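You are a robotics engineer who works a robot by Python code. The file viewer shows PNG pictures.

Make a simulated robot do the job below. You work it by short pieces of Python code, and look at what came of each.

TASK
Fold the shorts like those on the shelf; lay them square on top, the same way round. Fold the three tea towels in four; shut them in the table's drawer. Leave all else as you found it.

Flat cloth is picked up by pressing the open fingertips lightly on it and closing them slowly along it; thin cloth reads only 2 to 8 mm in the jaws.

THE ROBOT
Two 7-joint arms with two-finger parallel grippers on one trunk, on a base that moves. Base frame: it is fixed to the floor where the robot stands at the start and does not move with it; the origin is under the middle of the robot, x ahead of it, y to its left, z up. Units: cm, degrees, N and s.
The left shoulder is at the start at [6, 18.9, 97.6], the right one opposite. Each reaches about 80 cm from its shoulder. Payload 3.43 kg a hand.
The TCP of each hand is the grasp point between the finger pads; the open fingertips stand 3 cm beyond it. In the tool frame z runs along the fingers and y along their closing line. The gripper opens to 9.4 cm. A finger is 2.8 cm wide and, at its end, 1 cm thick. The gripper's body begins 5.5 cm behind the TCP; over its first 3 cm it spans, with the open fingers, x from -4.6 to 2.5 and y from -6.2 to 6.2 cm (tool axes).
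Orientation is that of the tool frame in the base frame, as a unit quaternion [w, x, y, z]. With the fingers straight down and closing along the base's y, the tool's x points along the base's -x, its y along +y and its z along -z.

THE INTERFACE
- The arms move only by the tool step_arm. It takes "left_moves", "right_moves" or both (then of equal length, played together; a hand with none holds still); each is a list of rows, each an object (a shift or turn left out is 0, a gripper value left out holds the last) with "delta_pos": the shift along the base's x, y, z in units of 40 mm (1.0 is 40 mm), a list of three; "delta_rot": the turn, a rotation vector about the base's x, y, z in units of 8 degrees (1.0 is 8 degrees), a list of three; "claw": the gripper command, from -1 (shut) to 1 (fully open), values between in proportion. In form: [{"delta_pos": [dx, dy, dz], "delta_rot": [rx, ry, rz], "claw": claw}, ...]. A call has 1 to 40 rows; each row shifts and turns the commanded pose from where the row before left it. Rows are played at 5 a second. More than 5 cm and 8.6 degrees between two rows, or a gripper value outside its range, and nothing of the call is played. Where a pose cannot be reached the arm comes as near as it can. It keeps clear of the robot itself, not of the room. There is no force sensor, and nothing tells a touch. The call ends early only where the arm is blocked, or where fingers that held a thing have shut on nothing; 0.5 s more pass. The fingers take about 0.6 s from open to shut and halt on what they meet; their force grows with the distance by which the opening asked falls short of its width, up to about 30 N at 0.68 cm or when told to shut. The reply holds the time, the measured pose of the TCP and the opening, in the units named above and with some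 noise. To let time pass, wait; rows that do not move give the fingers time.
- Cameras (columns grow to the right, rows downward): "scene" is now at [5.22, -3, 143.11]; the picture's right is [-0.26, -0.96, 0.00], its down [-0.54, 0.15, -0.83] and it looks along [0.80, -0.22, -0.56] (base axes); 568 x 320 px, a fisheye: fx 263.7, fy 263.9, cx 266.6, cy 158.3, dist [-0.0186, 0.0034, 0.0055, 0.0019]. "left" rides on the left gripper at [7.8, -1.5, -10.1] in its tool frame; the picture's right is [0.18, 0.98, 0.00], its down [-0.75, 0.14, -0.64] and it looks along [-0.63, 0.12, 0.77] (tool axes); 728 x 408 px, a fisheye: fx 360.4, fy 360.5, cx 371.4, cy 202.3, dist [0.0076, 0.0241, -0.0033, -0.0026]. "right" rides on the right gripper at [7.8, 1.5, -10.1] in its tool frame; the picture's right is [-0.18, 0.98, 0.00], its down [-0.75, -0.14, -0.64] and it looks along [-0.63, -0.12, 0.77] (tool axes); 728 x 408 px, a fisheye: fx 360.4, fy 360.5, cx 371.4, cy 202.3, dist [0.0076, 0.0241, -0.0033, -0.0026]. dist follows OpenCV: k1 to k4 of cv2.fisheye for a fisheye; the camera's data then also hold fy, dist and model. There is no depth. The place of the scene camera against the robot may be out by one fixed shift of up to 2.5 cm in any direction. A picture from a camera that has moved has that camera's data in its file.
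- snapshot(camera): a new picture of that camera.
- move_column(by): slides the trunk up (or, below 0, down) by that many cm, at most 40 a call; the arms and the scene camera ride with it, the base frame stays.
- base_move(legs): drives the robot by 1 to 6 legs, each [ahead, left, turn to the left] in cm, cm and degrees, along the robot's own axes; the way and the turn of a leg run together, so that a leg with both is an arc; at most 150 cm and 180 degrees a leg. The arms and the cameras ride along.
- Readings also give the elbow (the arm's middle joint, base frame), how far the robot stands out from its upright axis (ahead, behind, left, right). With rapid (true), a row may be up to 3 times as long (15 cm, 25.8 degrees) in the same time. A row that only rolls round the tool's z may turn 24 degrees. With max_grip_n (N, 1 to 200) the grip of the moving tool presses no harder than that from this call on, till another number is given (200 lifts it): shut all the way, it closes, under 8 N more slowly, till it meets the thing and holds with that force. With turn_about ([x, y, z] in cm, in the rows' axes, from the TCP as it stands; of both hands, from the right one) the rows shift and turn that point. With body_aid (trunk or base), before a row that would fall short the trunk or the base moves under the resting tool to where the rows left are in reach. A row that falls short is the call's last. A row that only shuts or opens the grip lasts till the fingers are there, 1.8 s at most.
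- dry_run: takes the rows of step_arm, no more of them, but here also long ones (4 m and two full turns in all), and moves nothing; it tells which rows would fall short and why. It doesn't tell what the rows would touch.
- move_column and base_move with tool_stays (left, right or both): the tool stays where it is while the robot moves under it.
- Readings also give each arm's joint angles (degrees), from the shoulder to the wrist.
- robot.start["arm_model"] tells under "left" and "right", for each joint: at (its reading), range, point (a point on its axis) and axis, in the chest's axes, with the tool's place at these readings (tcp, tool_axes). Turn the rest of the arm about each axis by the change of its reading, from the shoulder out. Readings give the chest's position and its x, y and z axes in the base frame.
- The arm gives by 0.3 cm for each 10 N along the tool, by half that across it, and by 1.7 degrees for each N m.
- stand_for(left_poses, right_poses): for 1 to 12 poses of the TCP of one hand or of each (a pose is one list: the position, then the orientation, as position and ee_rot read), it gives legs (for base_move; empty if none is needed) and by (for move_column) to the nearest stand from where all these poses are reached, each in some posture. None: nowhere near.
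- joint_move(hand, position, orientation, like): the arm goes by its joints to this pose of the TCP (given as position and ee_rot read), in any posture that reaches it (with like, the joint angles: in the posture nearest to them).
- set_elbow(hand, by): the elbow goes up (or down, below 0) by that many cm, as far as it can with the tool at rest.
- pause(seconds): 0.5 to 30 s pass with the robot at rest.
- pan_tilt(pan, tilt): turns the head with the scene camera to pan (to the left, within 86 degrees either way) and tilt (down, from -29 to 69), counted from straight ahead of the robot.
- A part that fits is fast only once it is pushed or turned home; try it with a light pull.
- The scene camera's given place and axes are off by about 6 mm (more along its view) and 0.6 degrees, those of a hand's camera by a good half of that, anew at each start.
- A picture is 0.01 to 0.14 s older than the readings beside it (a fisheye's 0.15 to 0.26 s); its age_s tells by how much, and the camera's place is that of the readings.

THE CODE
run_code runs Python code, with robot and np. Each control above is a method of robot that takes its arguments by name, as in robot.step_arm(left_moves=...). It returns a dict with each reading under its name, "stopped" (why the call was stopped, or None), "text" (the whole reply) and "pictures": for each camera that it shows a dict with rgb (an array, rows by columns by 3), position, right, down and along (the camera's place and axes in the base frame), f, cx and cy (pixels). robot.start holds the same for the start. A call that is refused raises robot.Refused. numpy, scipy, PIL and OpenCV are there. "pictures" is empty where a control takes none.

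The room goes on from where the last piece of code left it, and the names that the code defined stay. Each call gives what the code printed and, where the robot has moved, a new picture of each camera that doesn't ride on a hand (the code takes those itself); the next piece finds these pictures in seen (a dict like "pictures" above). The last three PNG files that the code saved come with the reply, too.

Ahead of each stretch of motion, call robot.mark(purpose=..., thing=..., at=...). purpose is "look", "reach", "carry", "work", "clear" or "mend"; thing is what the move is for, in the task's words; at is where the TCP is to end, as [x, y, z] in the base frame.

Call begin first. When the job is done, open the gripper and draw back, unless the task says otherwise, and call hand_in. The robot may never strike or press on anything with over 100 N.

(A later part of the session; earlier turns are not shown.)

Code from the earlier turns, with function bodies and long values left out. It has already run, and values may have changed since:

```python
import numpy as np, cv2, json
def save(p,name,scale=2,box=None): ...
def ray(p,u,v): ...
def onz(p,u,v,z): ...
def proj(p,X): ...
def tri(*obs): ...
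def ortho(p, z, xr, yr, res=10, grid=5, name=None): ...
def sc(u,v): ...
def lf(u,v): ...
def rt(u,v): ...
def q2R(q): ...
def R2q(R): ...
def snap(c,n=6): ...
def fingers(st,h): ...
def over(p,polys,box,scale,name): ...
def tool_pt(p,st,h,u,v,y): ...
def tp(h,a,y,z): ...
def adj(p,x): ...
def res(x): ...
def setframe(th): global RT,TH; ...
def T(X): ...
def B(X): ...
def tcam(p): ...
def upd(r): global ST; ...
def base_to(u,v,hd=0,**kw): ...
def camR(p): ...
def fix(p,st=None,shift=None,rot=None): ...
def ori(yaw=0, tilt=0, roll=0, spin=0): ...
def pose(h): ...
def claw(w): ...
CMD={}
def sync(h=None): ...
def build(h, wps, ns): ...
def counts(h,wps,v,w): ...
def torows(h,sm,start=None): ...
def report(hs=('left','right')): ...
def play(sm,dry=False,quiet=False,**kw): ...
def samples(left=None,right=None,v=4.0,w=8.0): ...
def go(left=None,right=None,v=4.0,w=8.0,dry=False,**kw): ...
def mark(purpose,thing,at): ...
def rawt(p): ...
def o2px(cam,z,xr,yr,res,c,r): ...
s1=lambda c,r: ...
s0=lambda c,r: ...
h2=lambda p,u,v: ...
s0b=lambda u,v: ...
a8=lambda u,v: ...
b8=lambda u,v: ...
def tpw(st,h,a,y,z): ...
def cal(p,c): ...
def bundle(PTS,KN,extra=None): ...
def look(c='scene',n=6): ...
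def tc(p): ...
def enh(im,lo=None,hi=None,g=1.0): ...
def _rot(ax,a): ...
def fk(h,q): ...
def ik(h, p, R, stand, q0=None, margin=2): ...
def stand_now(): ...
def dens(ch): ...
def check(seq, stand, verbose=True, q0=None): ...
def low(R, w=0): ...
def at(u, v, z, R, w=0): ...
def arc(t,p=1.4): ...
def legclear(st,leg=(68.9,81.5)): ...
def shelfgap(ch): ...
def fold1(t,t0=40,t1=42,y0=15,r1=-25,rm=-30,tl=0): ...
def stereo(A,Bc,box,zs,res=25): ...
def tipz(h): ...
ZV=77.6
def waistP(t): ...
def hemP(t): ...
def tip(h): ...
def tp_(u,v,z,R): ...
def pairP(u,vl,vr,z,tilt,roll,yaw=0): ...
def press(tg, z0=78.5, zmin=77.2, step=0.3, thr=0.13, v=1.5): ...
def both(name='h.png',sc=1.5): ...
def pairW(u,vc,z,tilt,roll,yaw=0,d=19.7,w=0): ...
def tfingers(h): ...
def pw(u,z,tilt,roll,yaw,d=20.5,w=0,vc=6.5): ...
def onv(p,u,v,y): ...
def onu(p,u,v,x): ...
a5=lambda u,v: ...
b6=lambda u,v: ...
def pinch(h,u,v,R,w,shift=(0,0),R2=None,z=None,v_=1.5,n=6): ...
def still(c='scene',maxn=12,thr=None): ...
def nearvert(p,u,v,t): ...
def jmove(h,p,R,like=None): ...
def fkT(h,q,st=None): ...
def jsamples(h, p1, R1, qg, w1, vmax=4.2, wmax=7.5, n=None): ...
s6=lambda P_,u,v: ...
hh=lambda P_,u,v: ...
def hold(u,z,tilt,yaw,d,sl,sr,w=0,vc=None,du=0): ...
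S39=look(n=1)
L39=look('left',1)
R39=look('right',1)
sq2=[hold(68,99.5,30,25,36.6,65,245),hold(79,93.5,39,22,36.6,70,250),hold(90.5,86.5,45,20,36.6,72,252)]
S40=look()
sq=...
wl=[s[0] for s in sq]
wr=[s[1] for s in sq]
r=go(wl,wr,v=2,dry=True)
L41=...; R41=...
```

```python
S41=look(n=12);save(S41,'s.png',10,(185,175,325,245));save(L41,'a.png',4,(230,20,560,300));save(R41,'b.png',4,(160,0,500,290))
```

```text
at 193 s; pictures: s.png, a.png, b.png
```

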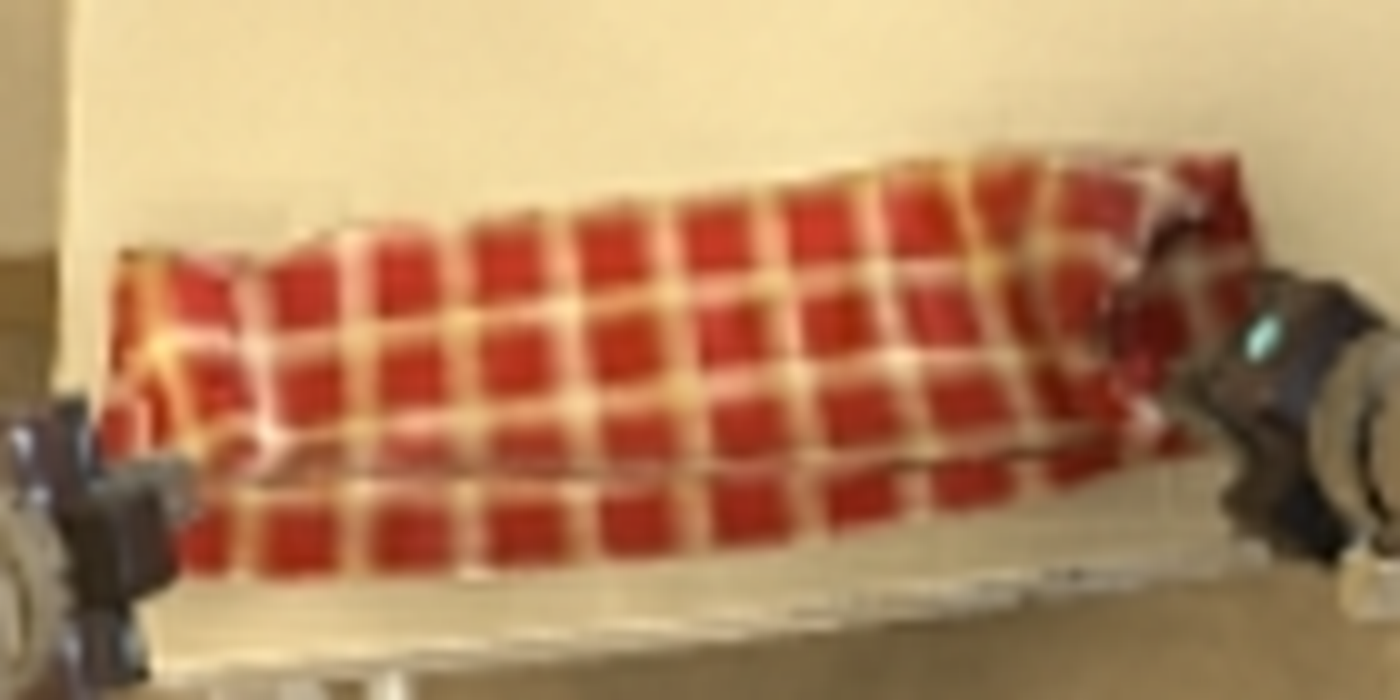

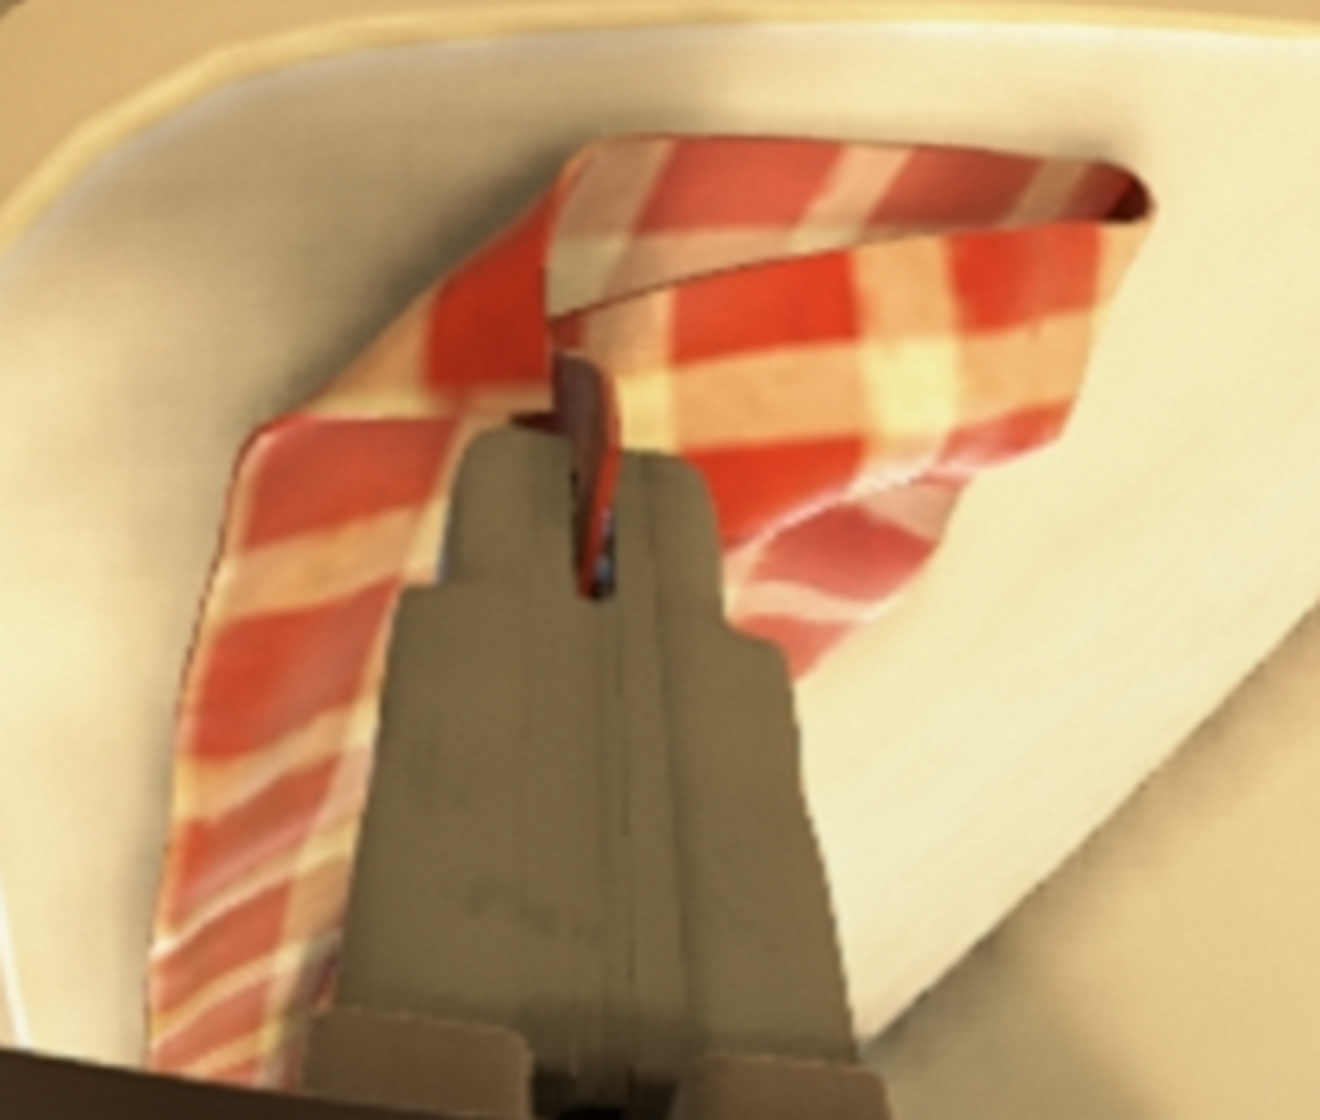

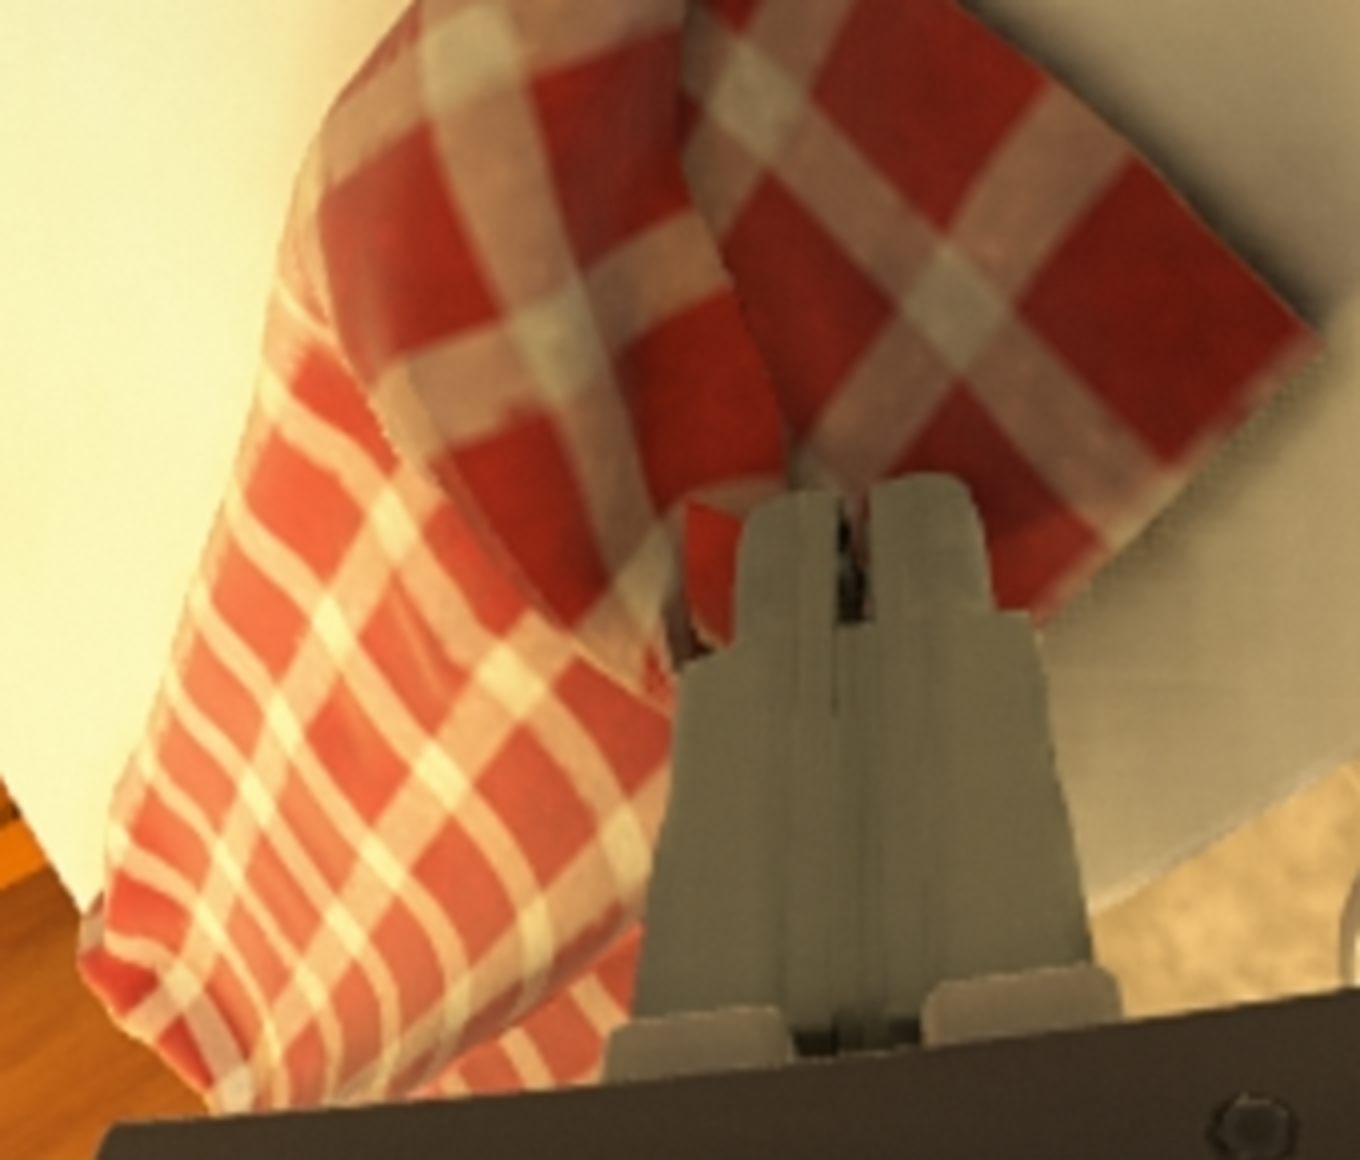

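```python
Rr=CMD['right'][1];t=tip('right');Rv=ori(90,0)
Rup=ori(20,15,spin=262)
wr=[(tp_(69,46,80.2,Rr),Rr,0),(tp_(68.8,45.2,80.2,Rr),Rr,2.5,None,3),(tp_(66.8,43,83.5,Rr),Rr,3.2,2),(tp_(68,44,88,Rup),Rup,3.5,2.5)]
r=go(right=wr,dry=True)
if 'short' not in r['text']:
    mark('mend','the gathered corner of the red tea towel',wr[-1][0]);go(right=wr)
    S42=look();ortho(S42,ZV+.3,(58,100),(36,93),res=18,name='o.png');R42=look('right');save(R42,'r.png');ortho(R42,78.7,(60,86),(36,62),res=35,grid=2,name='o2.png')
```

```text
dry 11 every row is in reach
right [67.28 43.93 90.98] off [0.01 0.19 0.08] 0.5 w 3.53 q [9.7, 25.2, 40.6, 106.1, 123.3, 8.7, 109.9]
at 196 s; pictures: scene, o.png, r.png, o2.png
```

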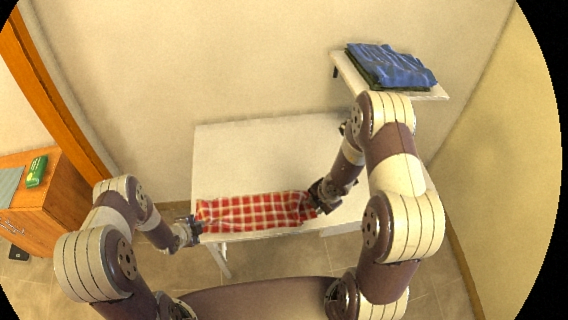

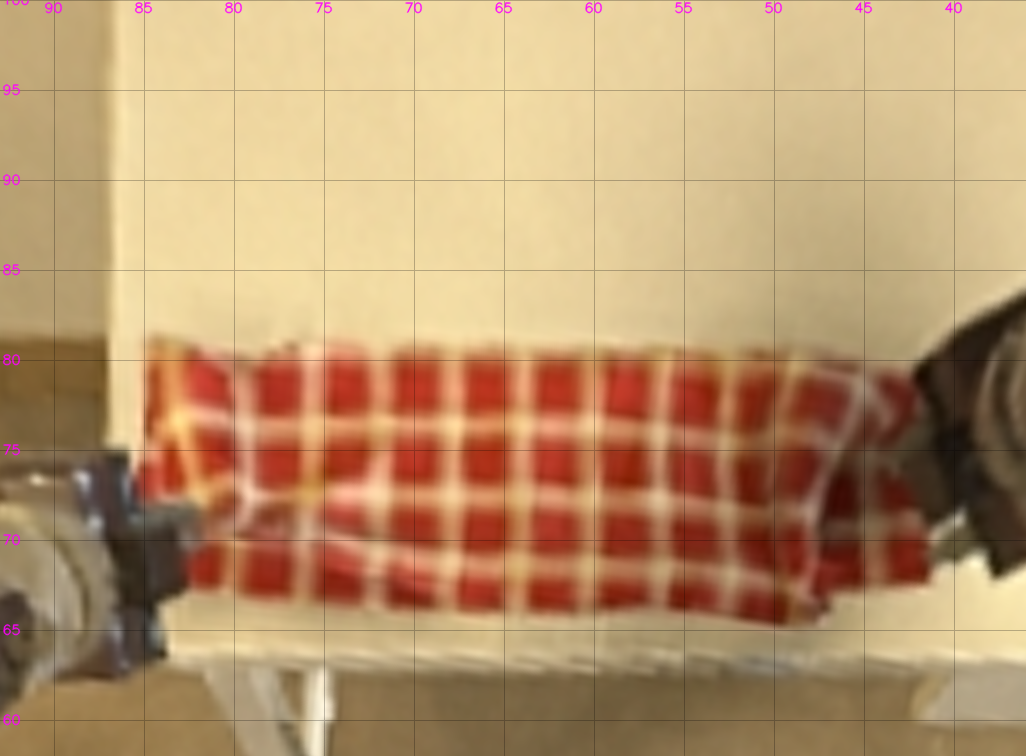

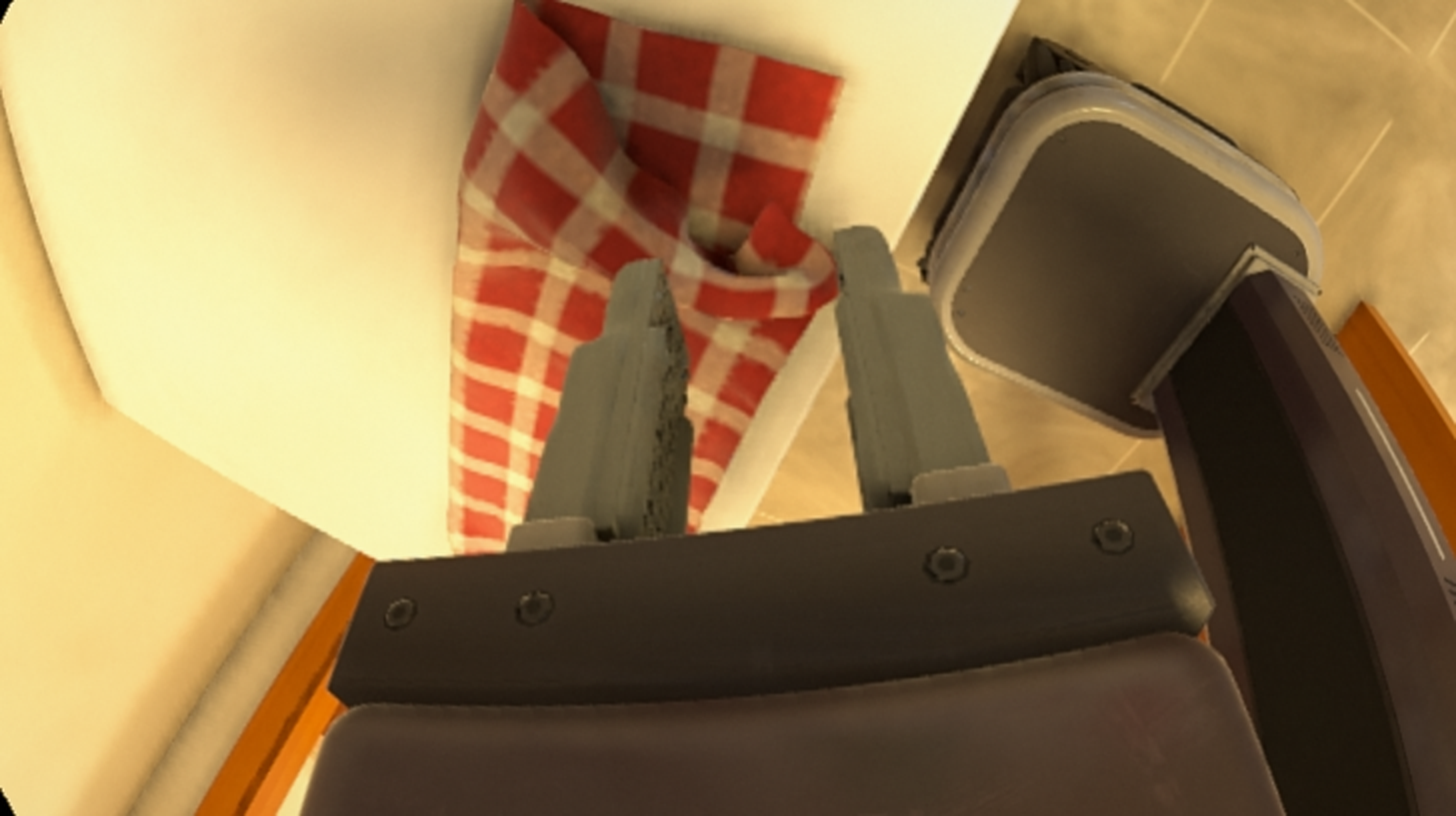

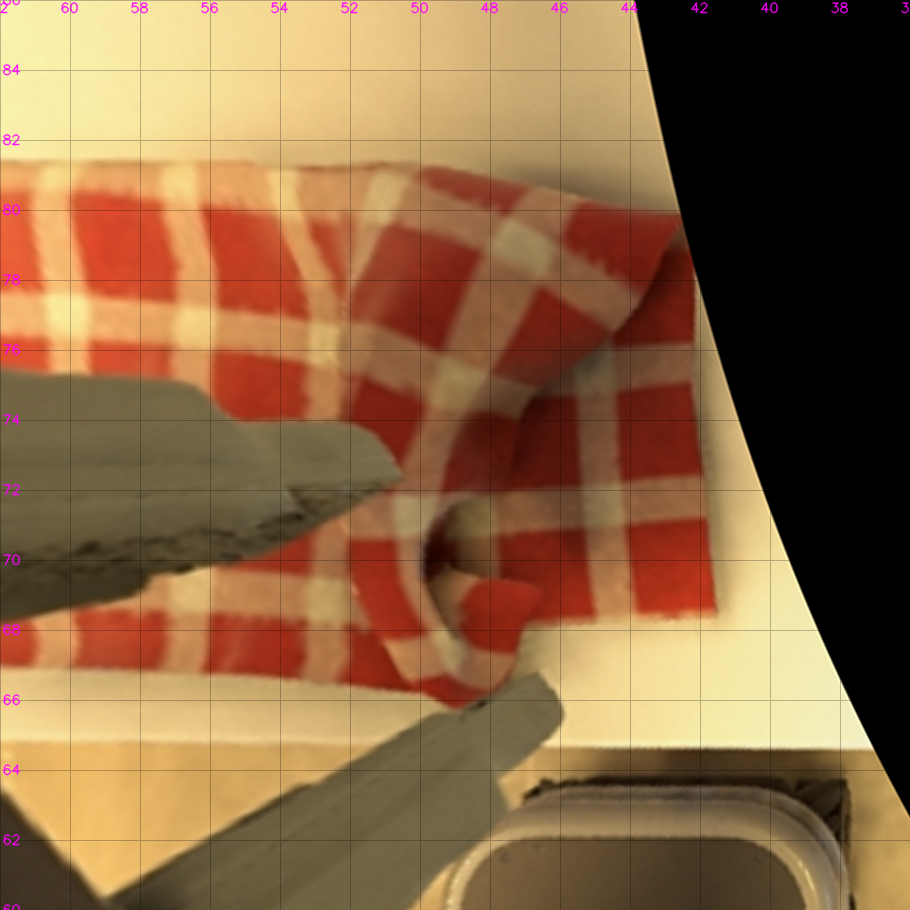

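```python
Rg=ori(0,0,spin=268)
wr=[(at(68.2,46.2,82.5,Rg,4.6),Rg,4.6)]
r=go(right=wr+[(at(68.2,46.6,78.8,Rg,4.6),Rg,4.6)],v=2,dry=True)
if 'short' not in r['text']:
    go(right=wr,v=2);R43=look('right');save(R43,'r.png')
    print(tri(hh(R42,772,203),(R43,*proj(R43,np.array([69.2,46.5,78.7])))))
    ortho(R43,78.7,(60,80),(38,58),res=40,grid=2,name='o2.png')
```

```text
dry 6 right hand would fall short: row 4 (row 4: the arm can't take that pose from this posture; short by 1.5 cm and 8.0 degrees; another posture of the arm reaches the last pose; with body_aid the robot looks for a place from which the rows are in reach)
at 196 s; pictures: scene
```

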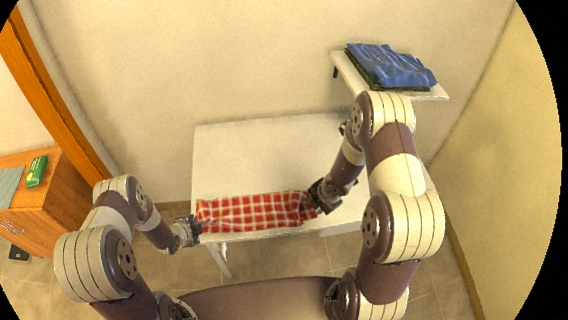

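```python
Rg=ori(0,2,roll=16,spin=262)
wr=[(at(68.2,46.2,82.0,Rg,4.6),Rg,4.6)]
r=go(right=wr+[(at(68.2,46.6,78.8,Rg,4.6),Rg,4.6)],v=2,dry=True)
if 'short' not in r['text']:
    go(right=wr,v=2);R43=look('right');save(R43,'r.png')
    ortho(R43,78.7,(60,80),(38,58),res=40,grid=2,name='o2.png')
```

```text
dry 6 right hand would fall short: row 4 (row 4: joint 7 at its end (1 is at the shoulder); short by 0.6 cm and 3.0 degrees; another posture of the arm reaches the last pose; with body_aid the robot looks for a place from which the rows are in reach)
at 196 s; pictures: scene
```

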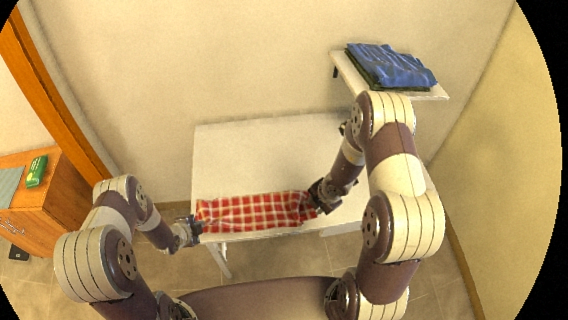

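```python
for kw in[dict(tilt=5,roll=20,spin=250),dict(tilt=8,roll=22,spin=245)]:
    Rg=ori(0,**kw)
    wr=[(at(68.2,46.2,82.0,Rg,4.6),Rg,4.6)]
    r=go(right=wr+[(at(68.2,46.6,78.8,Rg,4.6),Rg,4.6)],v=2,dry=True);print(Rg.apply([0,1,0]).round(2))
    if 'short' not in r['text']:
        go(right=wr,v=2);R43=look('right');save(R43,'r.png')
        ortho(R43,78.7,(60,80),(38,58),res=40,grid=2,name='o2.png');break
```

```text
dry 5 every row is in reach
[-0.94 -0.29 -0.19]
right [67.87 45.37 85.91] off [-0.07  0.19  0.05] 0.3 w 4.62 q [14.7, 60.3, 0.6, 115.8, 80.9, 20.7, 156.3]
at 197 s; pictures: scene, r.png, o2.png
```

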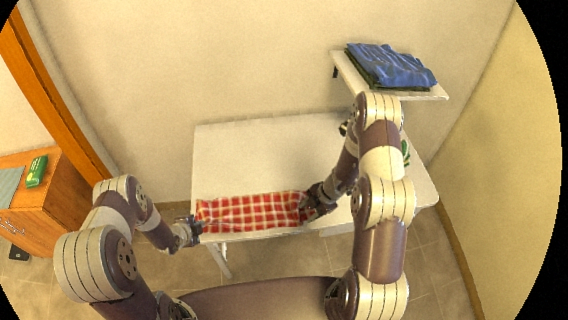

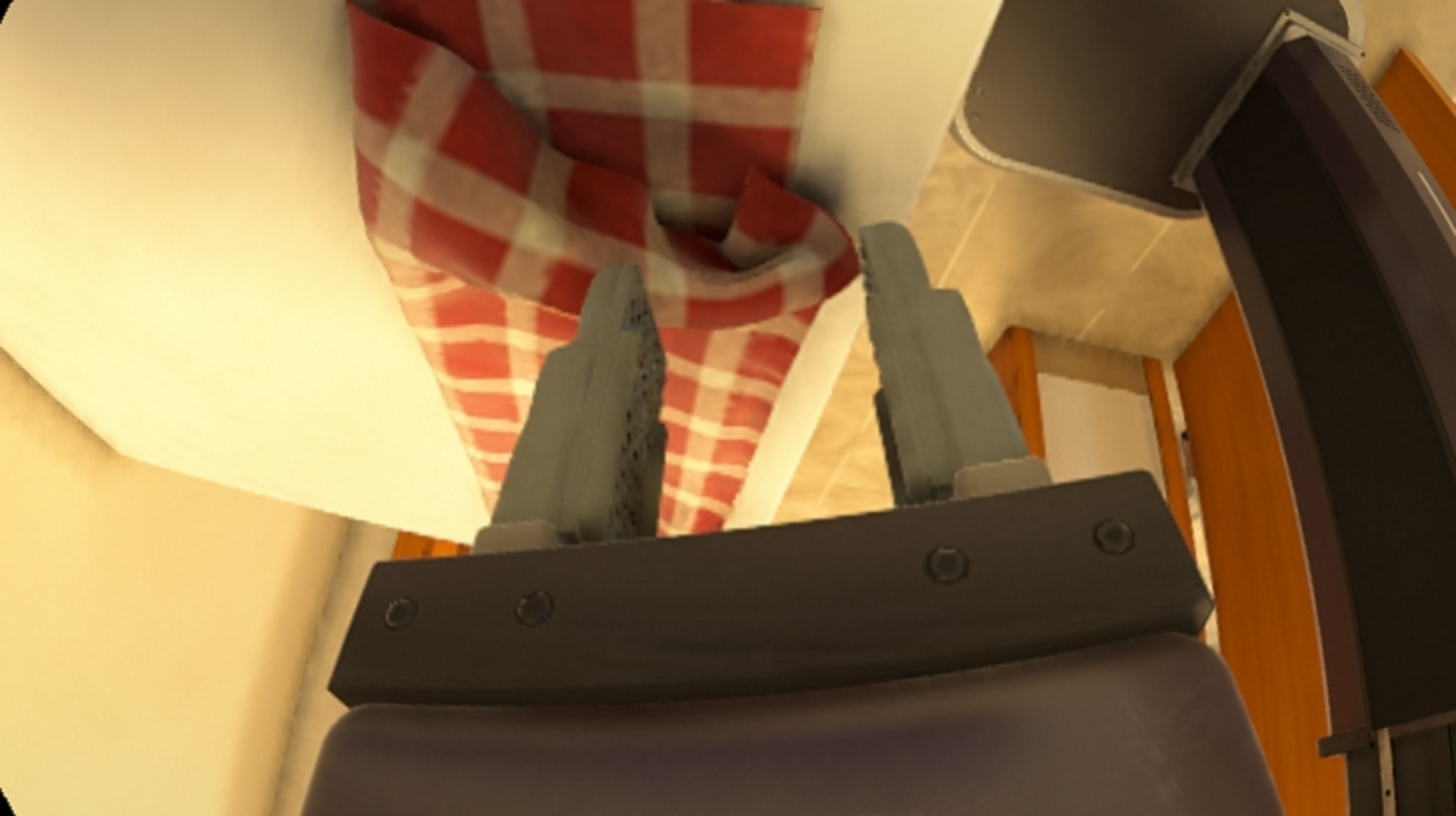

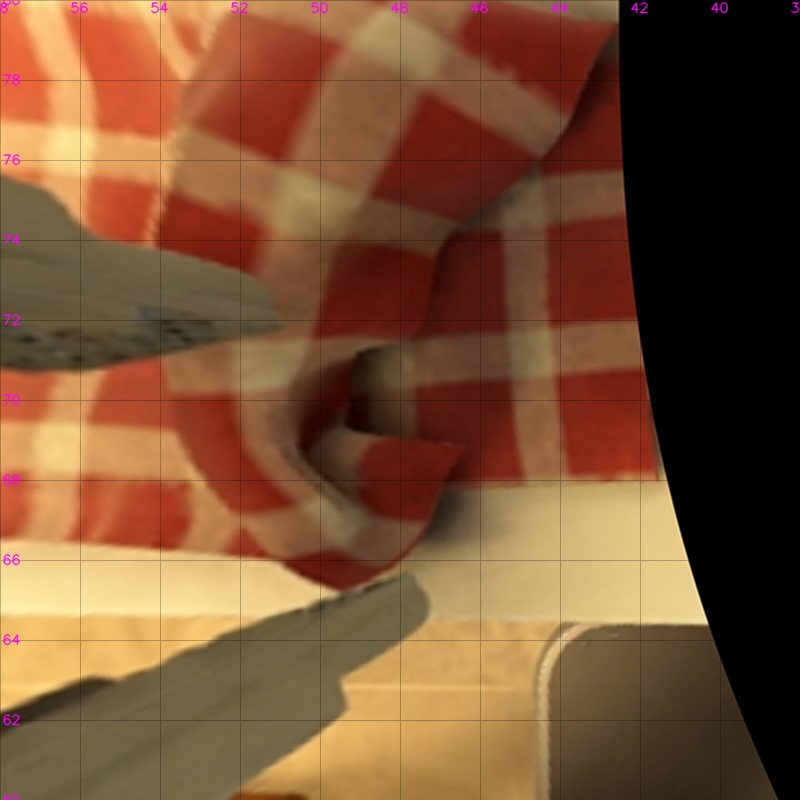

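```python
for kw in[dict(tilt=-1,roll=20,spin=252),dict(tilt=1,roll=22,spin=250),dict(tilt=5,roll=20,spin=250)]:
    Rg=ori(0,**kw)
    wr=[(at(66.7,46.8,80.6,Rg,3.4),Rg,3.4,1.5)]+pinch('right',66.6,47.3,Rg,3.4,(1.2,.35),z=78.3,n=5)
    r=go(right=wr,dry=True);print(Rg.apply([0,1,0]).round(2))
    if 'short' not in r['text']:
        go(right=wr);R44=look('right');save(R44,'r.png',3,(200,0,560,240));break
```

```text
dry 10 every row is in reach
[-0.95 -0.3  -0.09]
right [67.61 46.74 81.75] off [-0.24  0.12  0.06] 0.1 w 0.17 q [11.9, 70.7, -4.4, 110.6, 67.7, 20.9, 172.9]
at 200 s; pictures: scene, r.png
```

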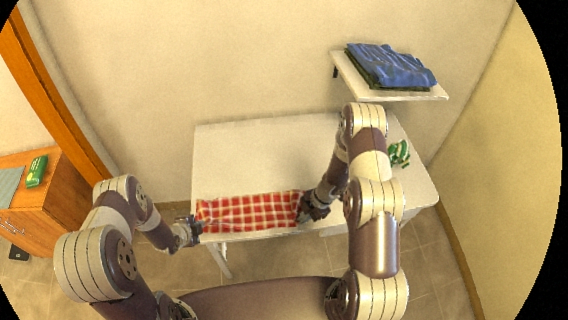

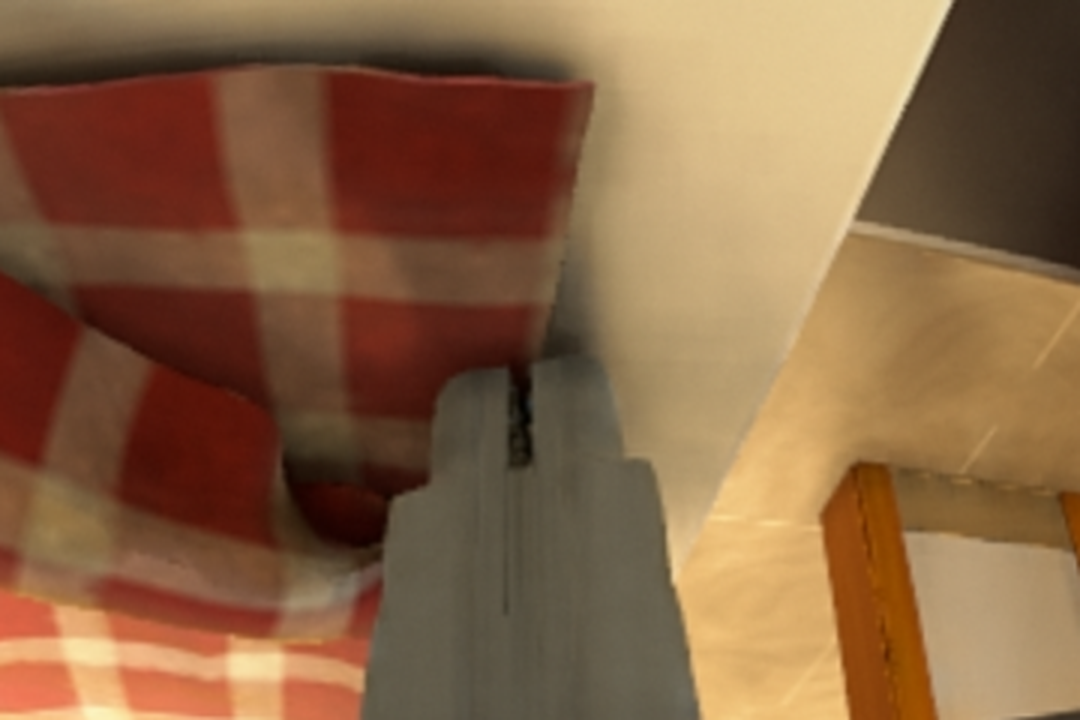

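```python
Rg2=ori(0,8,roll=26,spin=250)
wr=[(tp_(67.9,47,80.6,Rg2),Rg2,0,1),(tp_(68,44,80.6,Rg2),Rg2,0,1)]
go(right=wr)
S45=look();ortho(S45,ZV+.3,(58,100),(36,93),res=18,name='o.png');R45=look('right');save(R45,'r.png',1.5)
```

```text
right [67.38 42.84 83.23] off [-0.21  0.14 -0.04] 0.4 w 0.17 q [22.5, 66.5, 1.1, 111.9, 84.4, 26.9, 145.3]
at 201 s; pictures: scene, o.png, r.png
```

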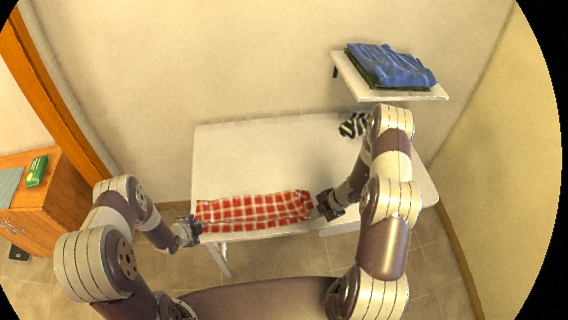

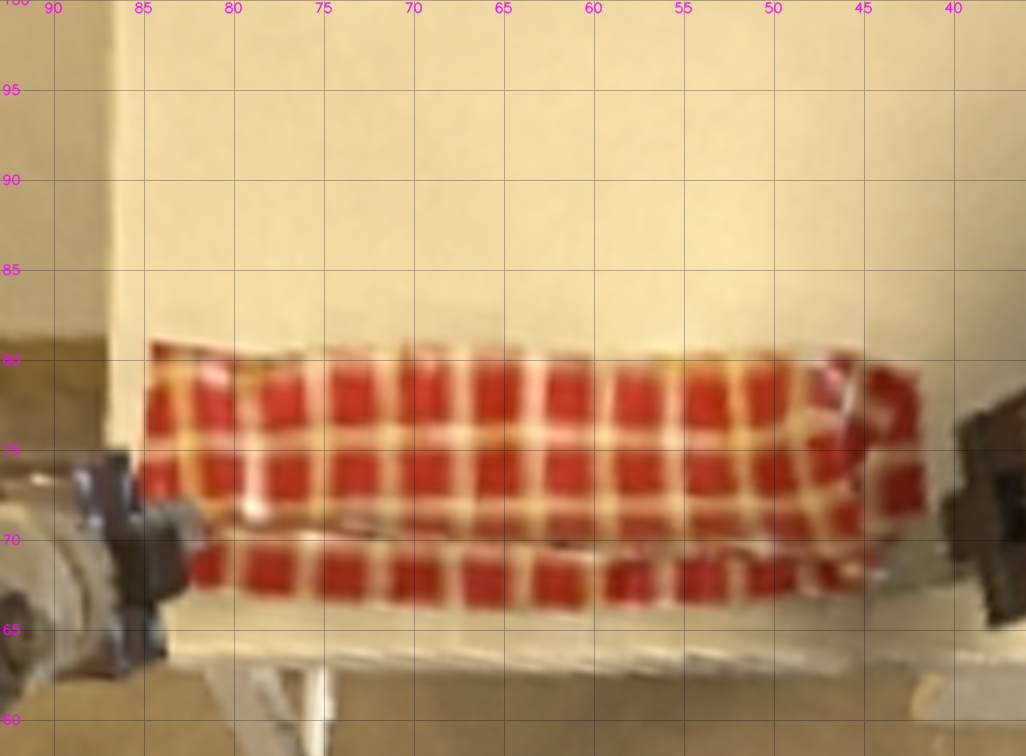

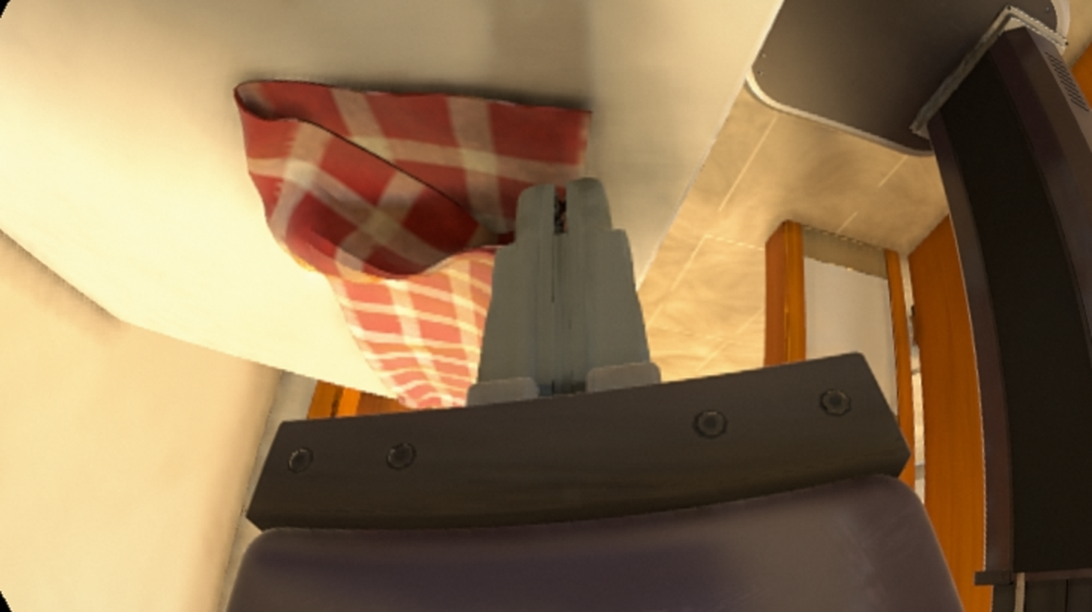

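```python
Rr=CMD['right'][1];Rl=CMD['left'][1];Rl3=ori(-25,25,spin=40)
wr=[(tp_(68.2,43.8,79.7,Rr),Rr,0),(tp_(68.2,43.4,79.8,Rr),Rr,2.6,None,3),(tp_(68,41.5,81.5,Rr),Rr,3),(tp_(69,40,86,Rr),Rr,3.5),(tp_(72,39,90,Rr),Rr,4)]
wl=[(tp_(68.8,83.2,80.0,Rl),Rl,0),(tp_(68.6,83.4,79.6,Rl),Rl,0),(tp_(68.4,83.6,79.7,Rl),Rl,2.2,None,3),(tp_(66,85.5,83,Rl),Rl,3),(tp_(70,87,90,Rl3),Rl3,4)]
r=go(wl,wr,v=2,dry=True)
if 'short' not in r['text']:
    mark('clear','the halved red tea towel',wl[-1][0]);go(wl,wr,v=2)
    S46=look();ortho(S46,ZV+.3,(58,100),(36,93),res=18,name='o.png');L46,R46=both()
```

```text
dry 15 right hand would fall short: row 14, 15 (row 14: joint 7 at its end (1 is at the shoulder); short by 0.7 cm and 0.0 degrees; another posture of the arm reaches the last pose; with body_aid the robot looks for a place from which the rows are in reach)
at 201 s; pictures: scene
```

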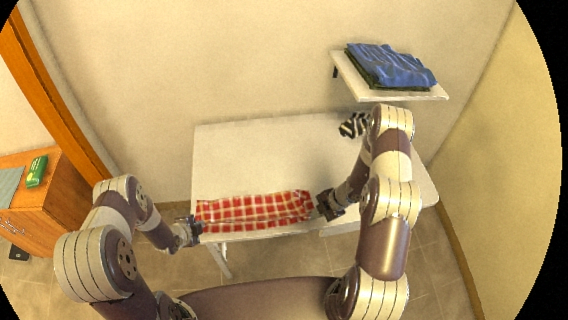

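```python
Ra=ori(0,12,roll=24,spin=238);Rb=ori(0,14,roll=20,spin=218)
wr[3]=(tp_(69,40,86,Ra),Ra,3.5);wr[4]=(tp_(71,39,90,Rb),Rb,4)
r=go(wl,wr,v=2,dry=True)
if 'short' not in r['text']:
    mark('clear','the halved red tea towel',wl[-1][0]);go(wl,wr,v=2)
    S46=look();ortho(S46,ZV+.3,(58,100),(36,93),res=18,name='o.png');L46,R46=both()
```

```text
dry 15 every row is in reach
left [68.98 87.54 92.69] off [ 0.13  0.01 -0.03] 0.3 w 3.95 q [12.5, 17.7, 50.0, 102.2, -56.0, -18.0, -20.4]
right [70.12 38.14 92.71] off [-0.15  0.14 -0.03] 0.3 w 3.99 q [26.0, 50.5, -0.8, 117.6, 72.0, 25.0, 125.0]
at 205 s; pictures: scene, o.png, h.png
```

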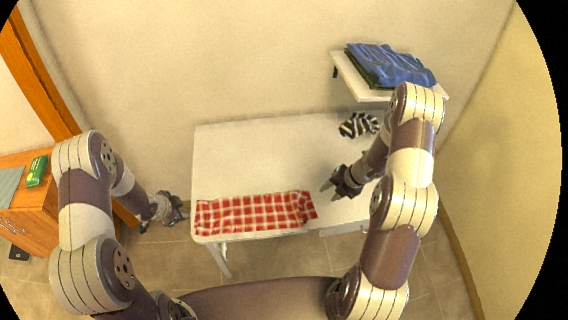

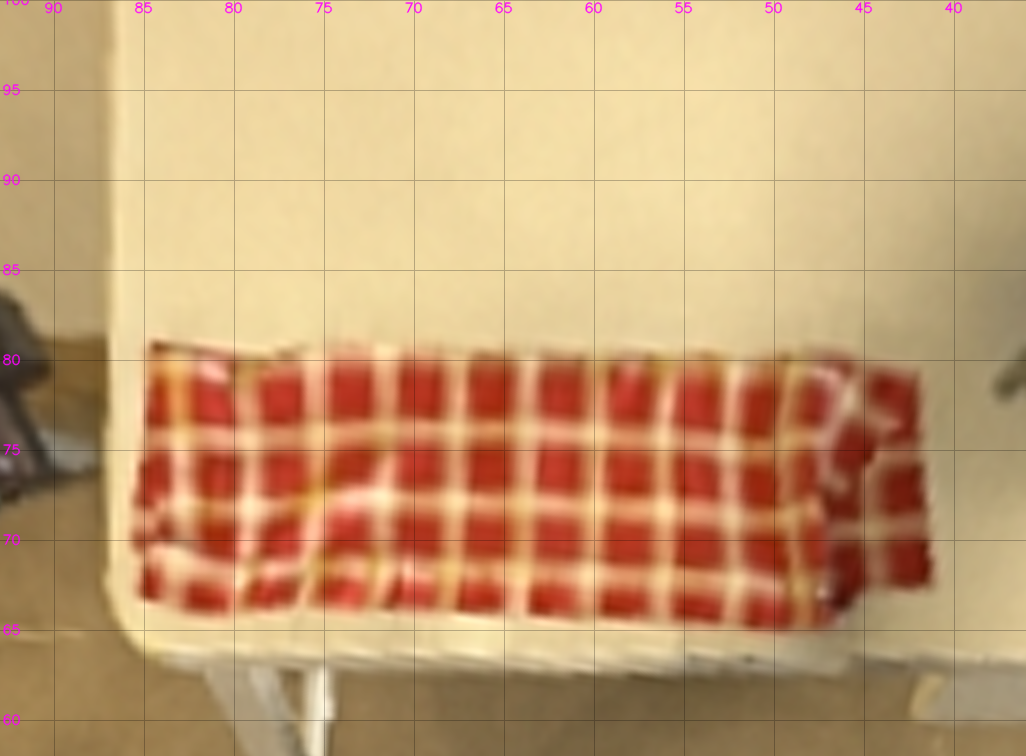

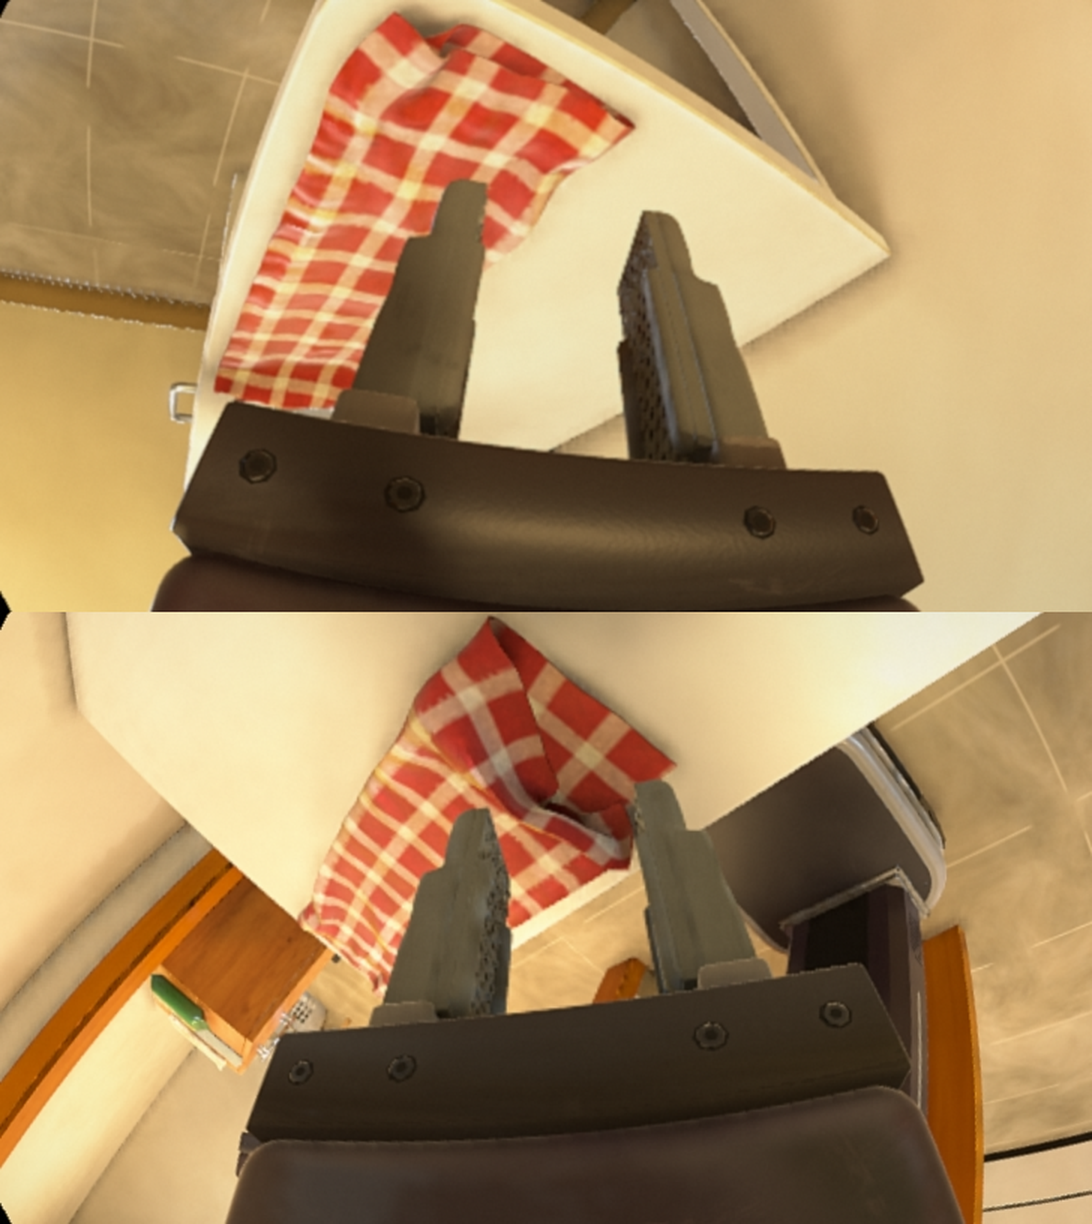

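```python
R46=look('right',10);save(enh(R46['rgb'],10,220),'a.png',7,(265,0,460,185));ortho(R46,78.7,(62,84),(38,58),res=45,grid=2,name='o2.png');ortho(L46,78.0,(62,84),(70,90),res=45,grid=2,name='o3.png');
```

```text
at 205 s; pictures: a.png, o2.png, o3.png
```

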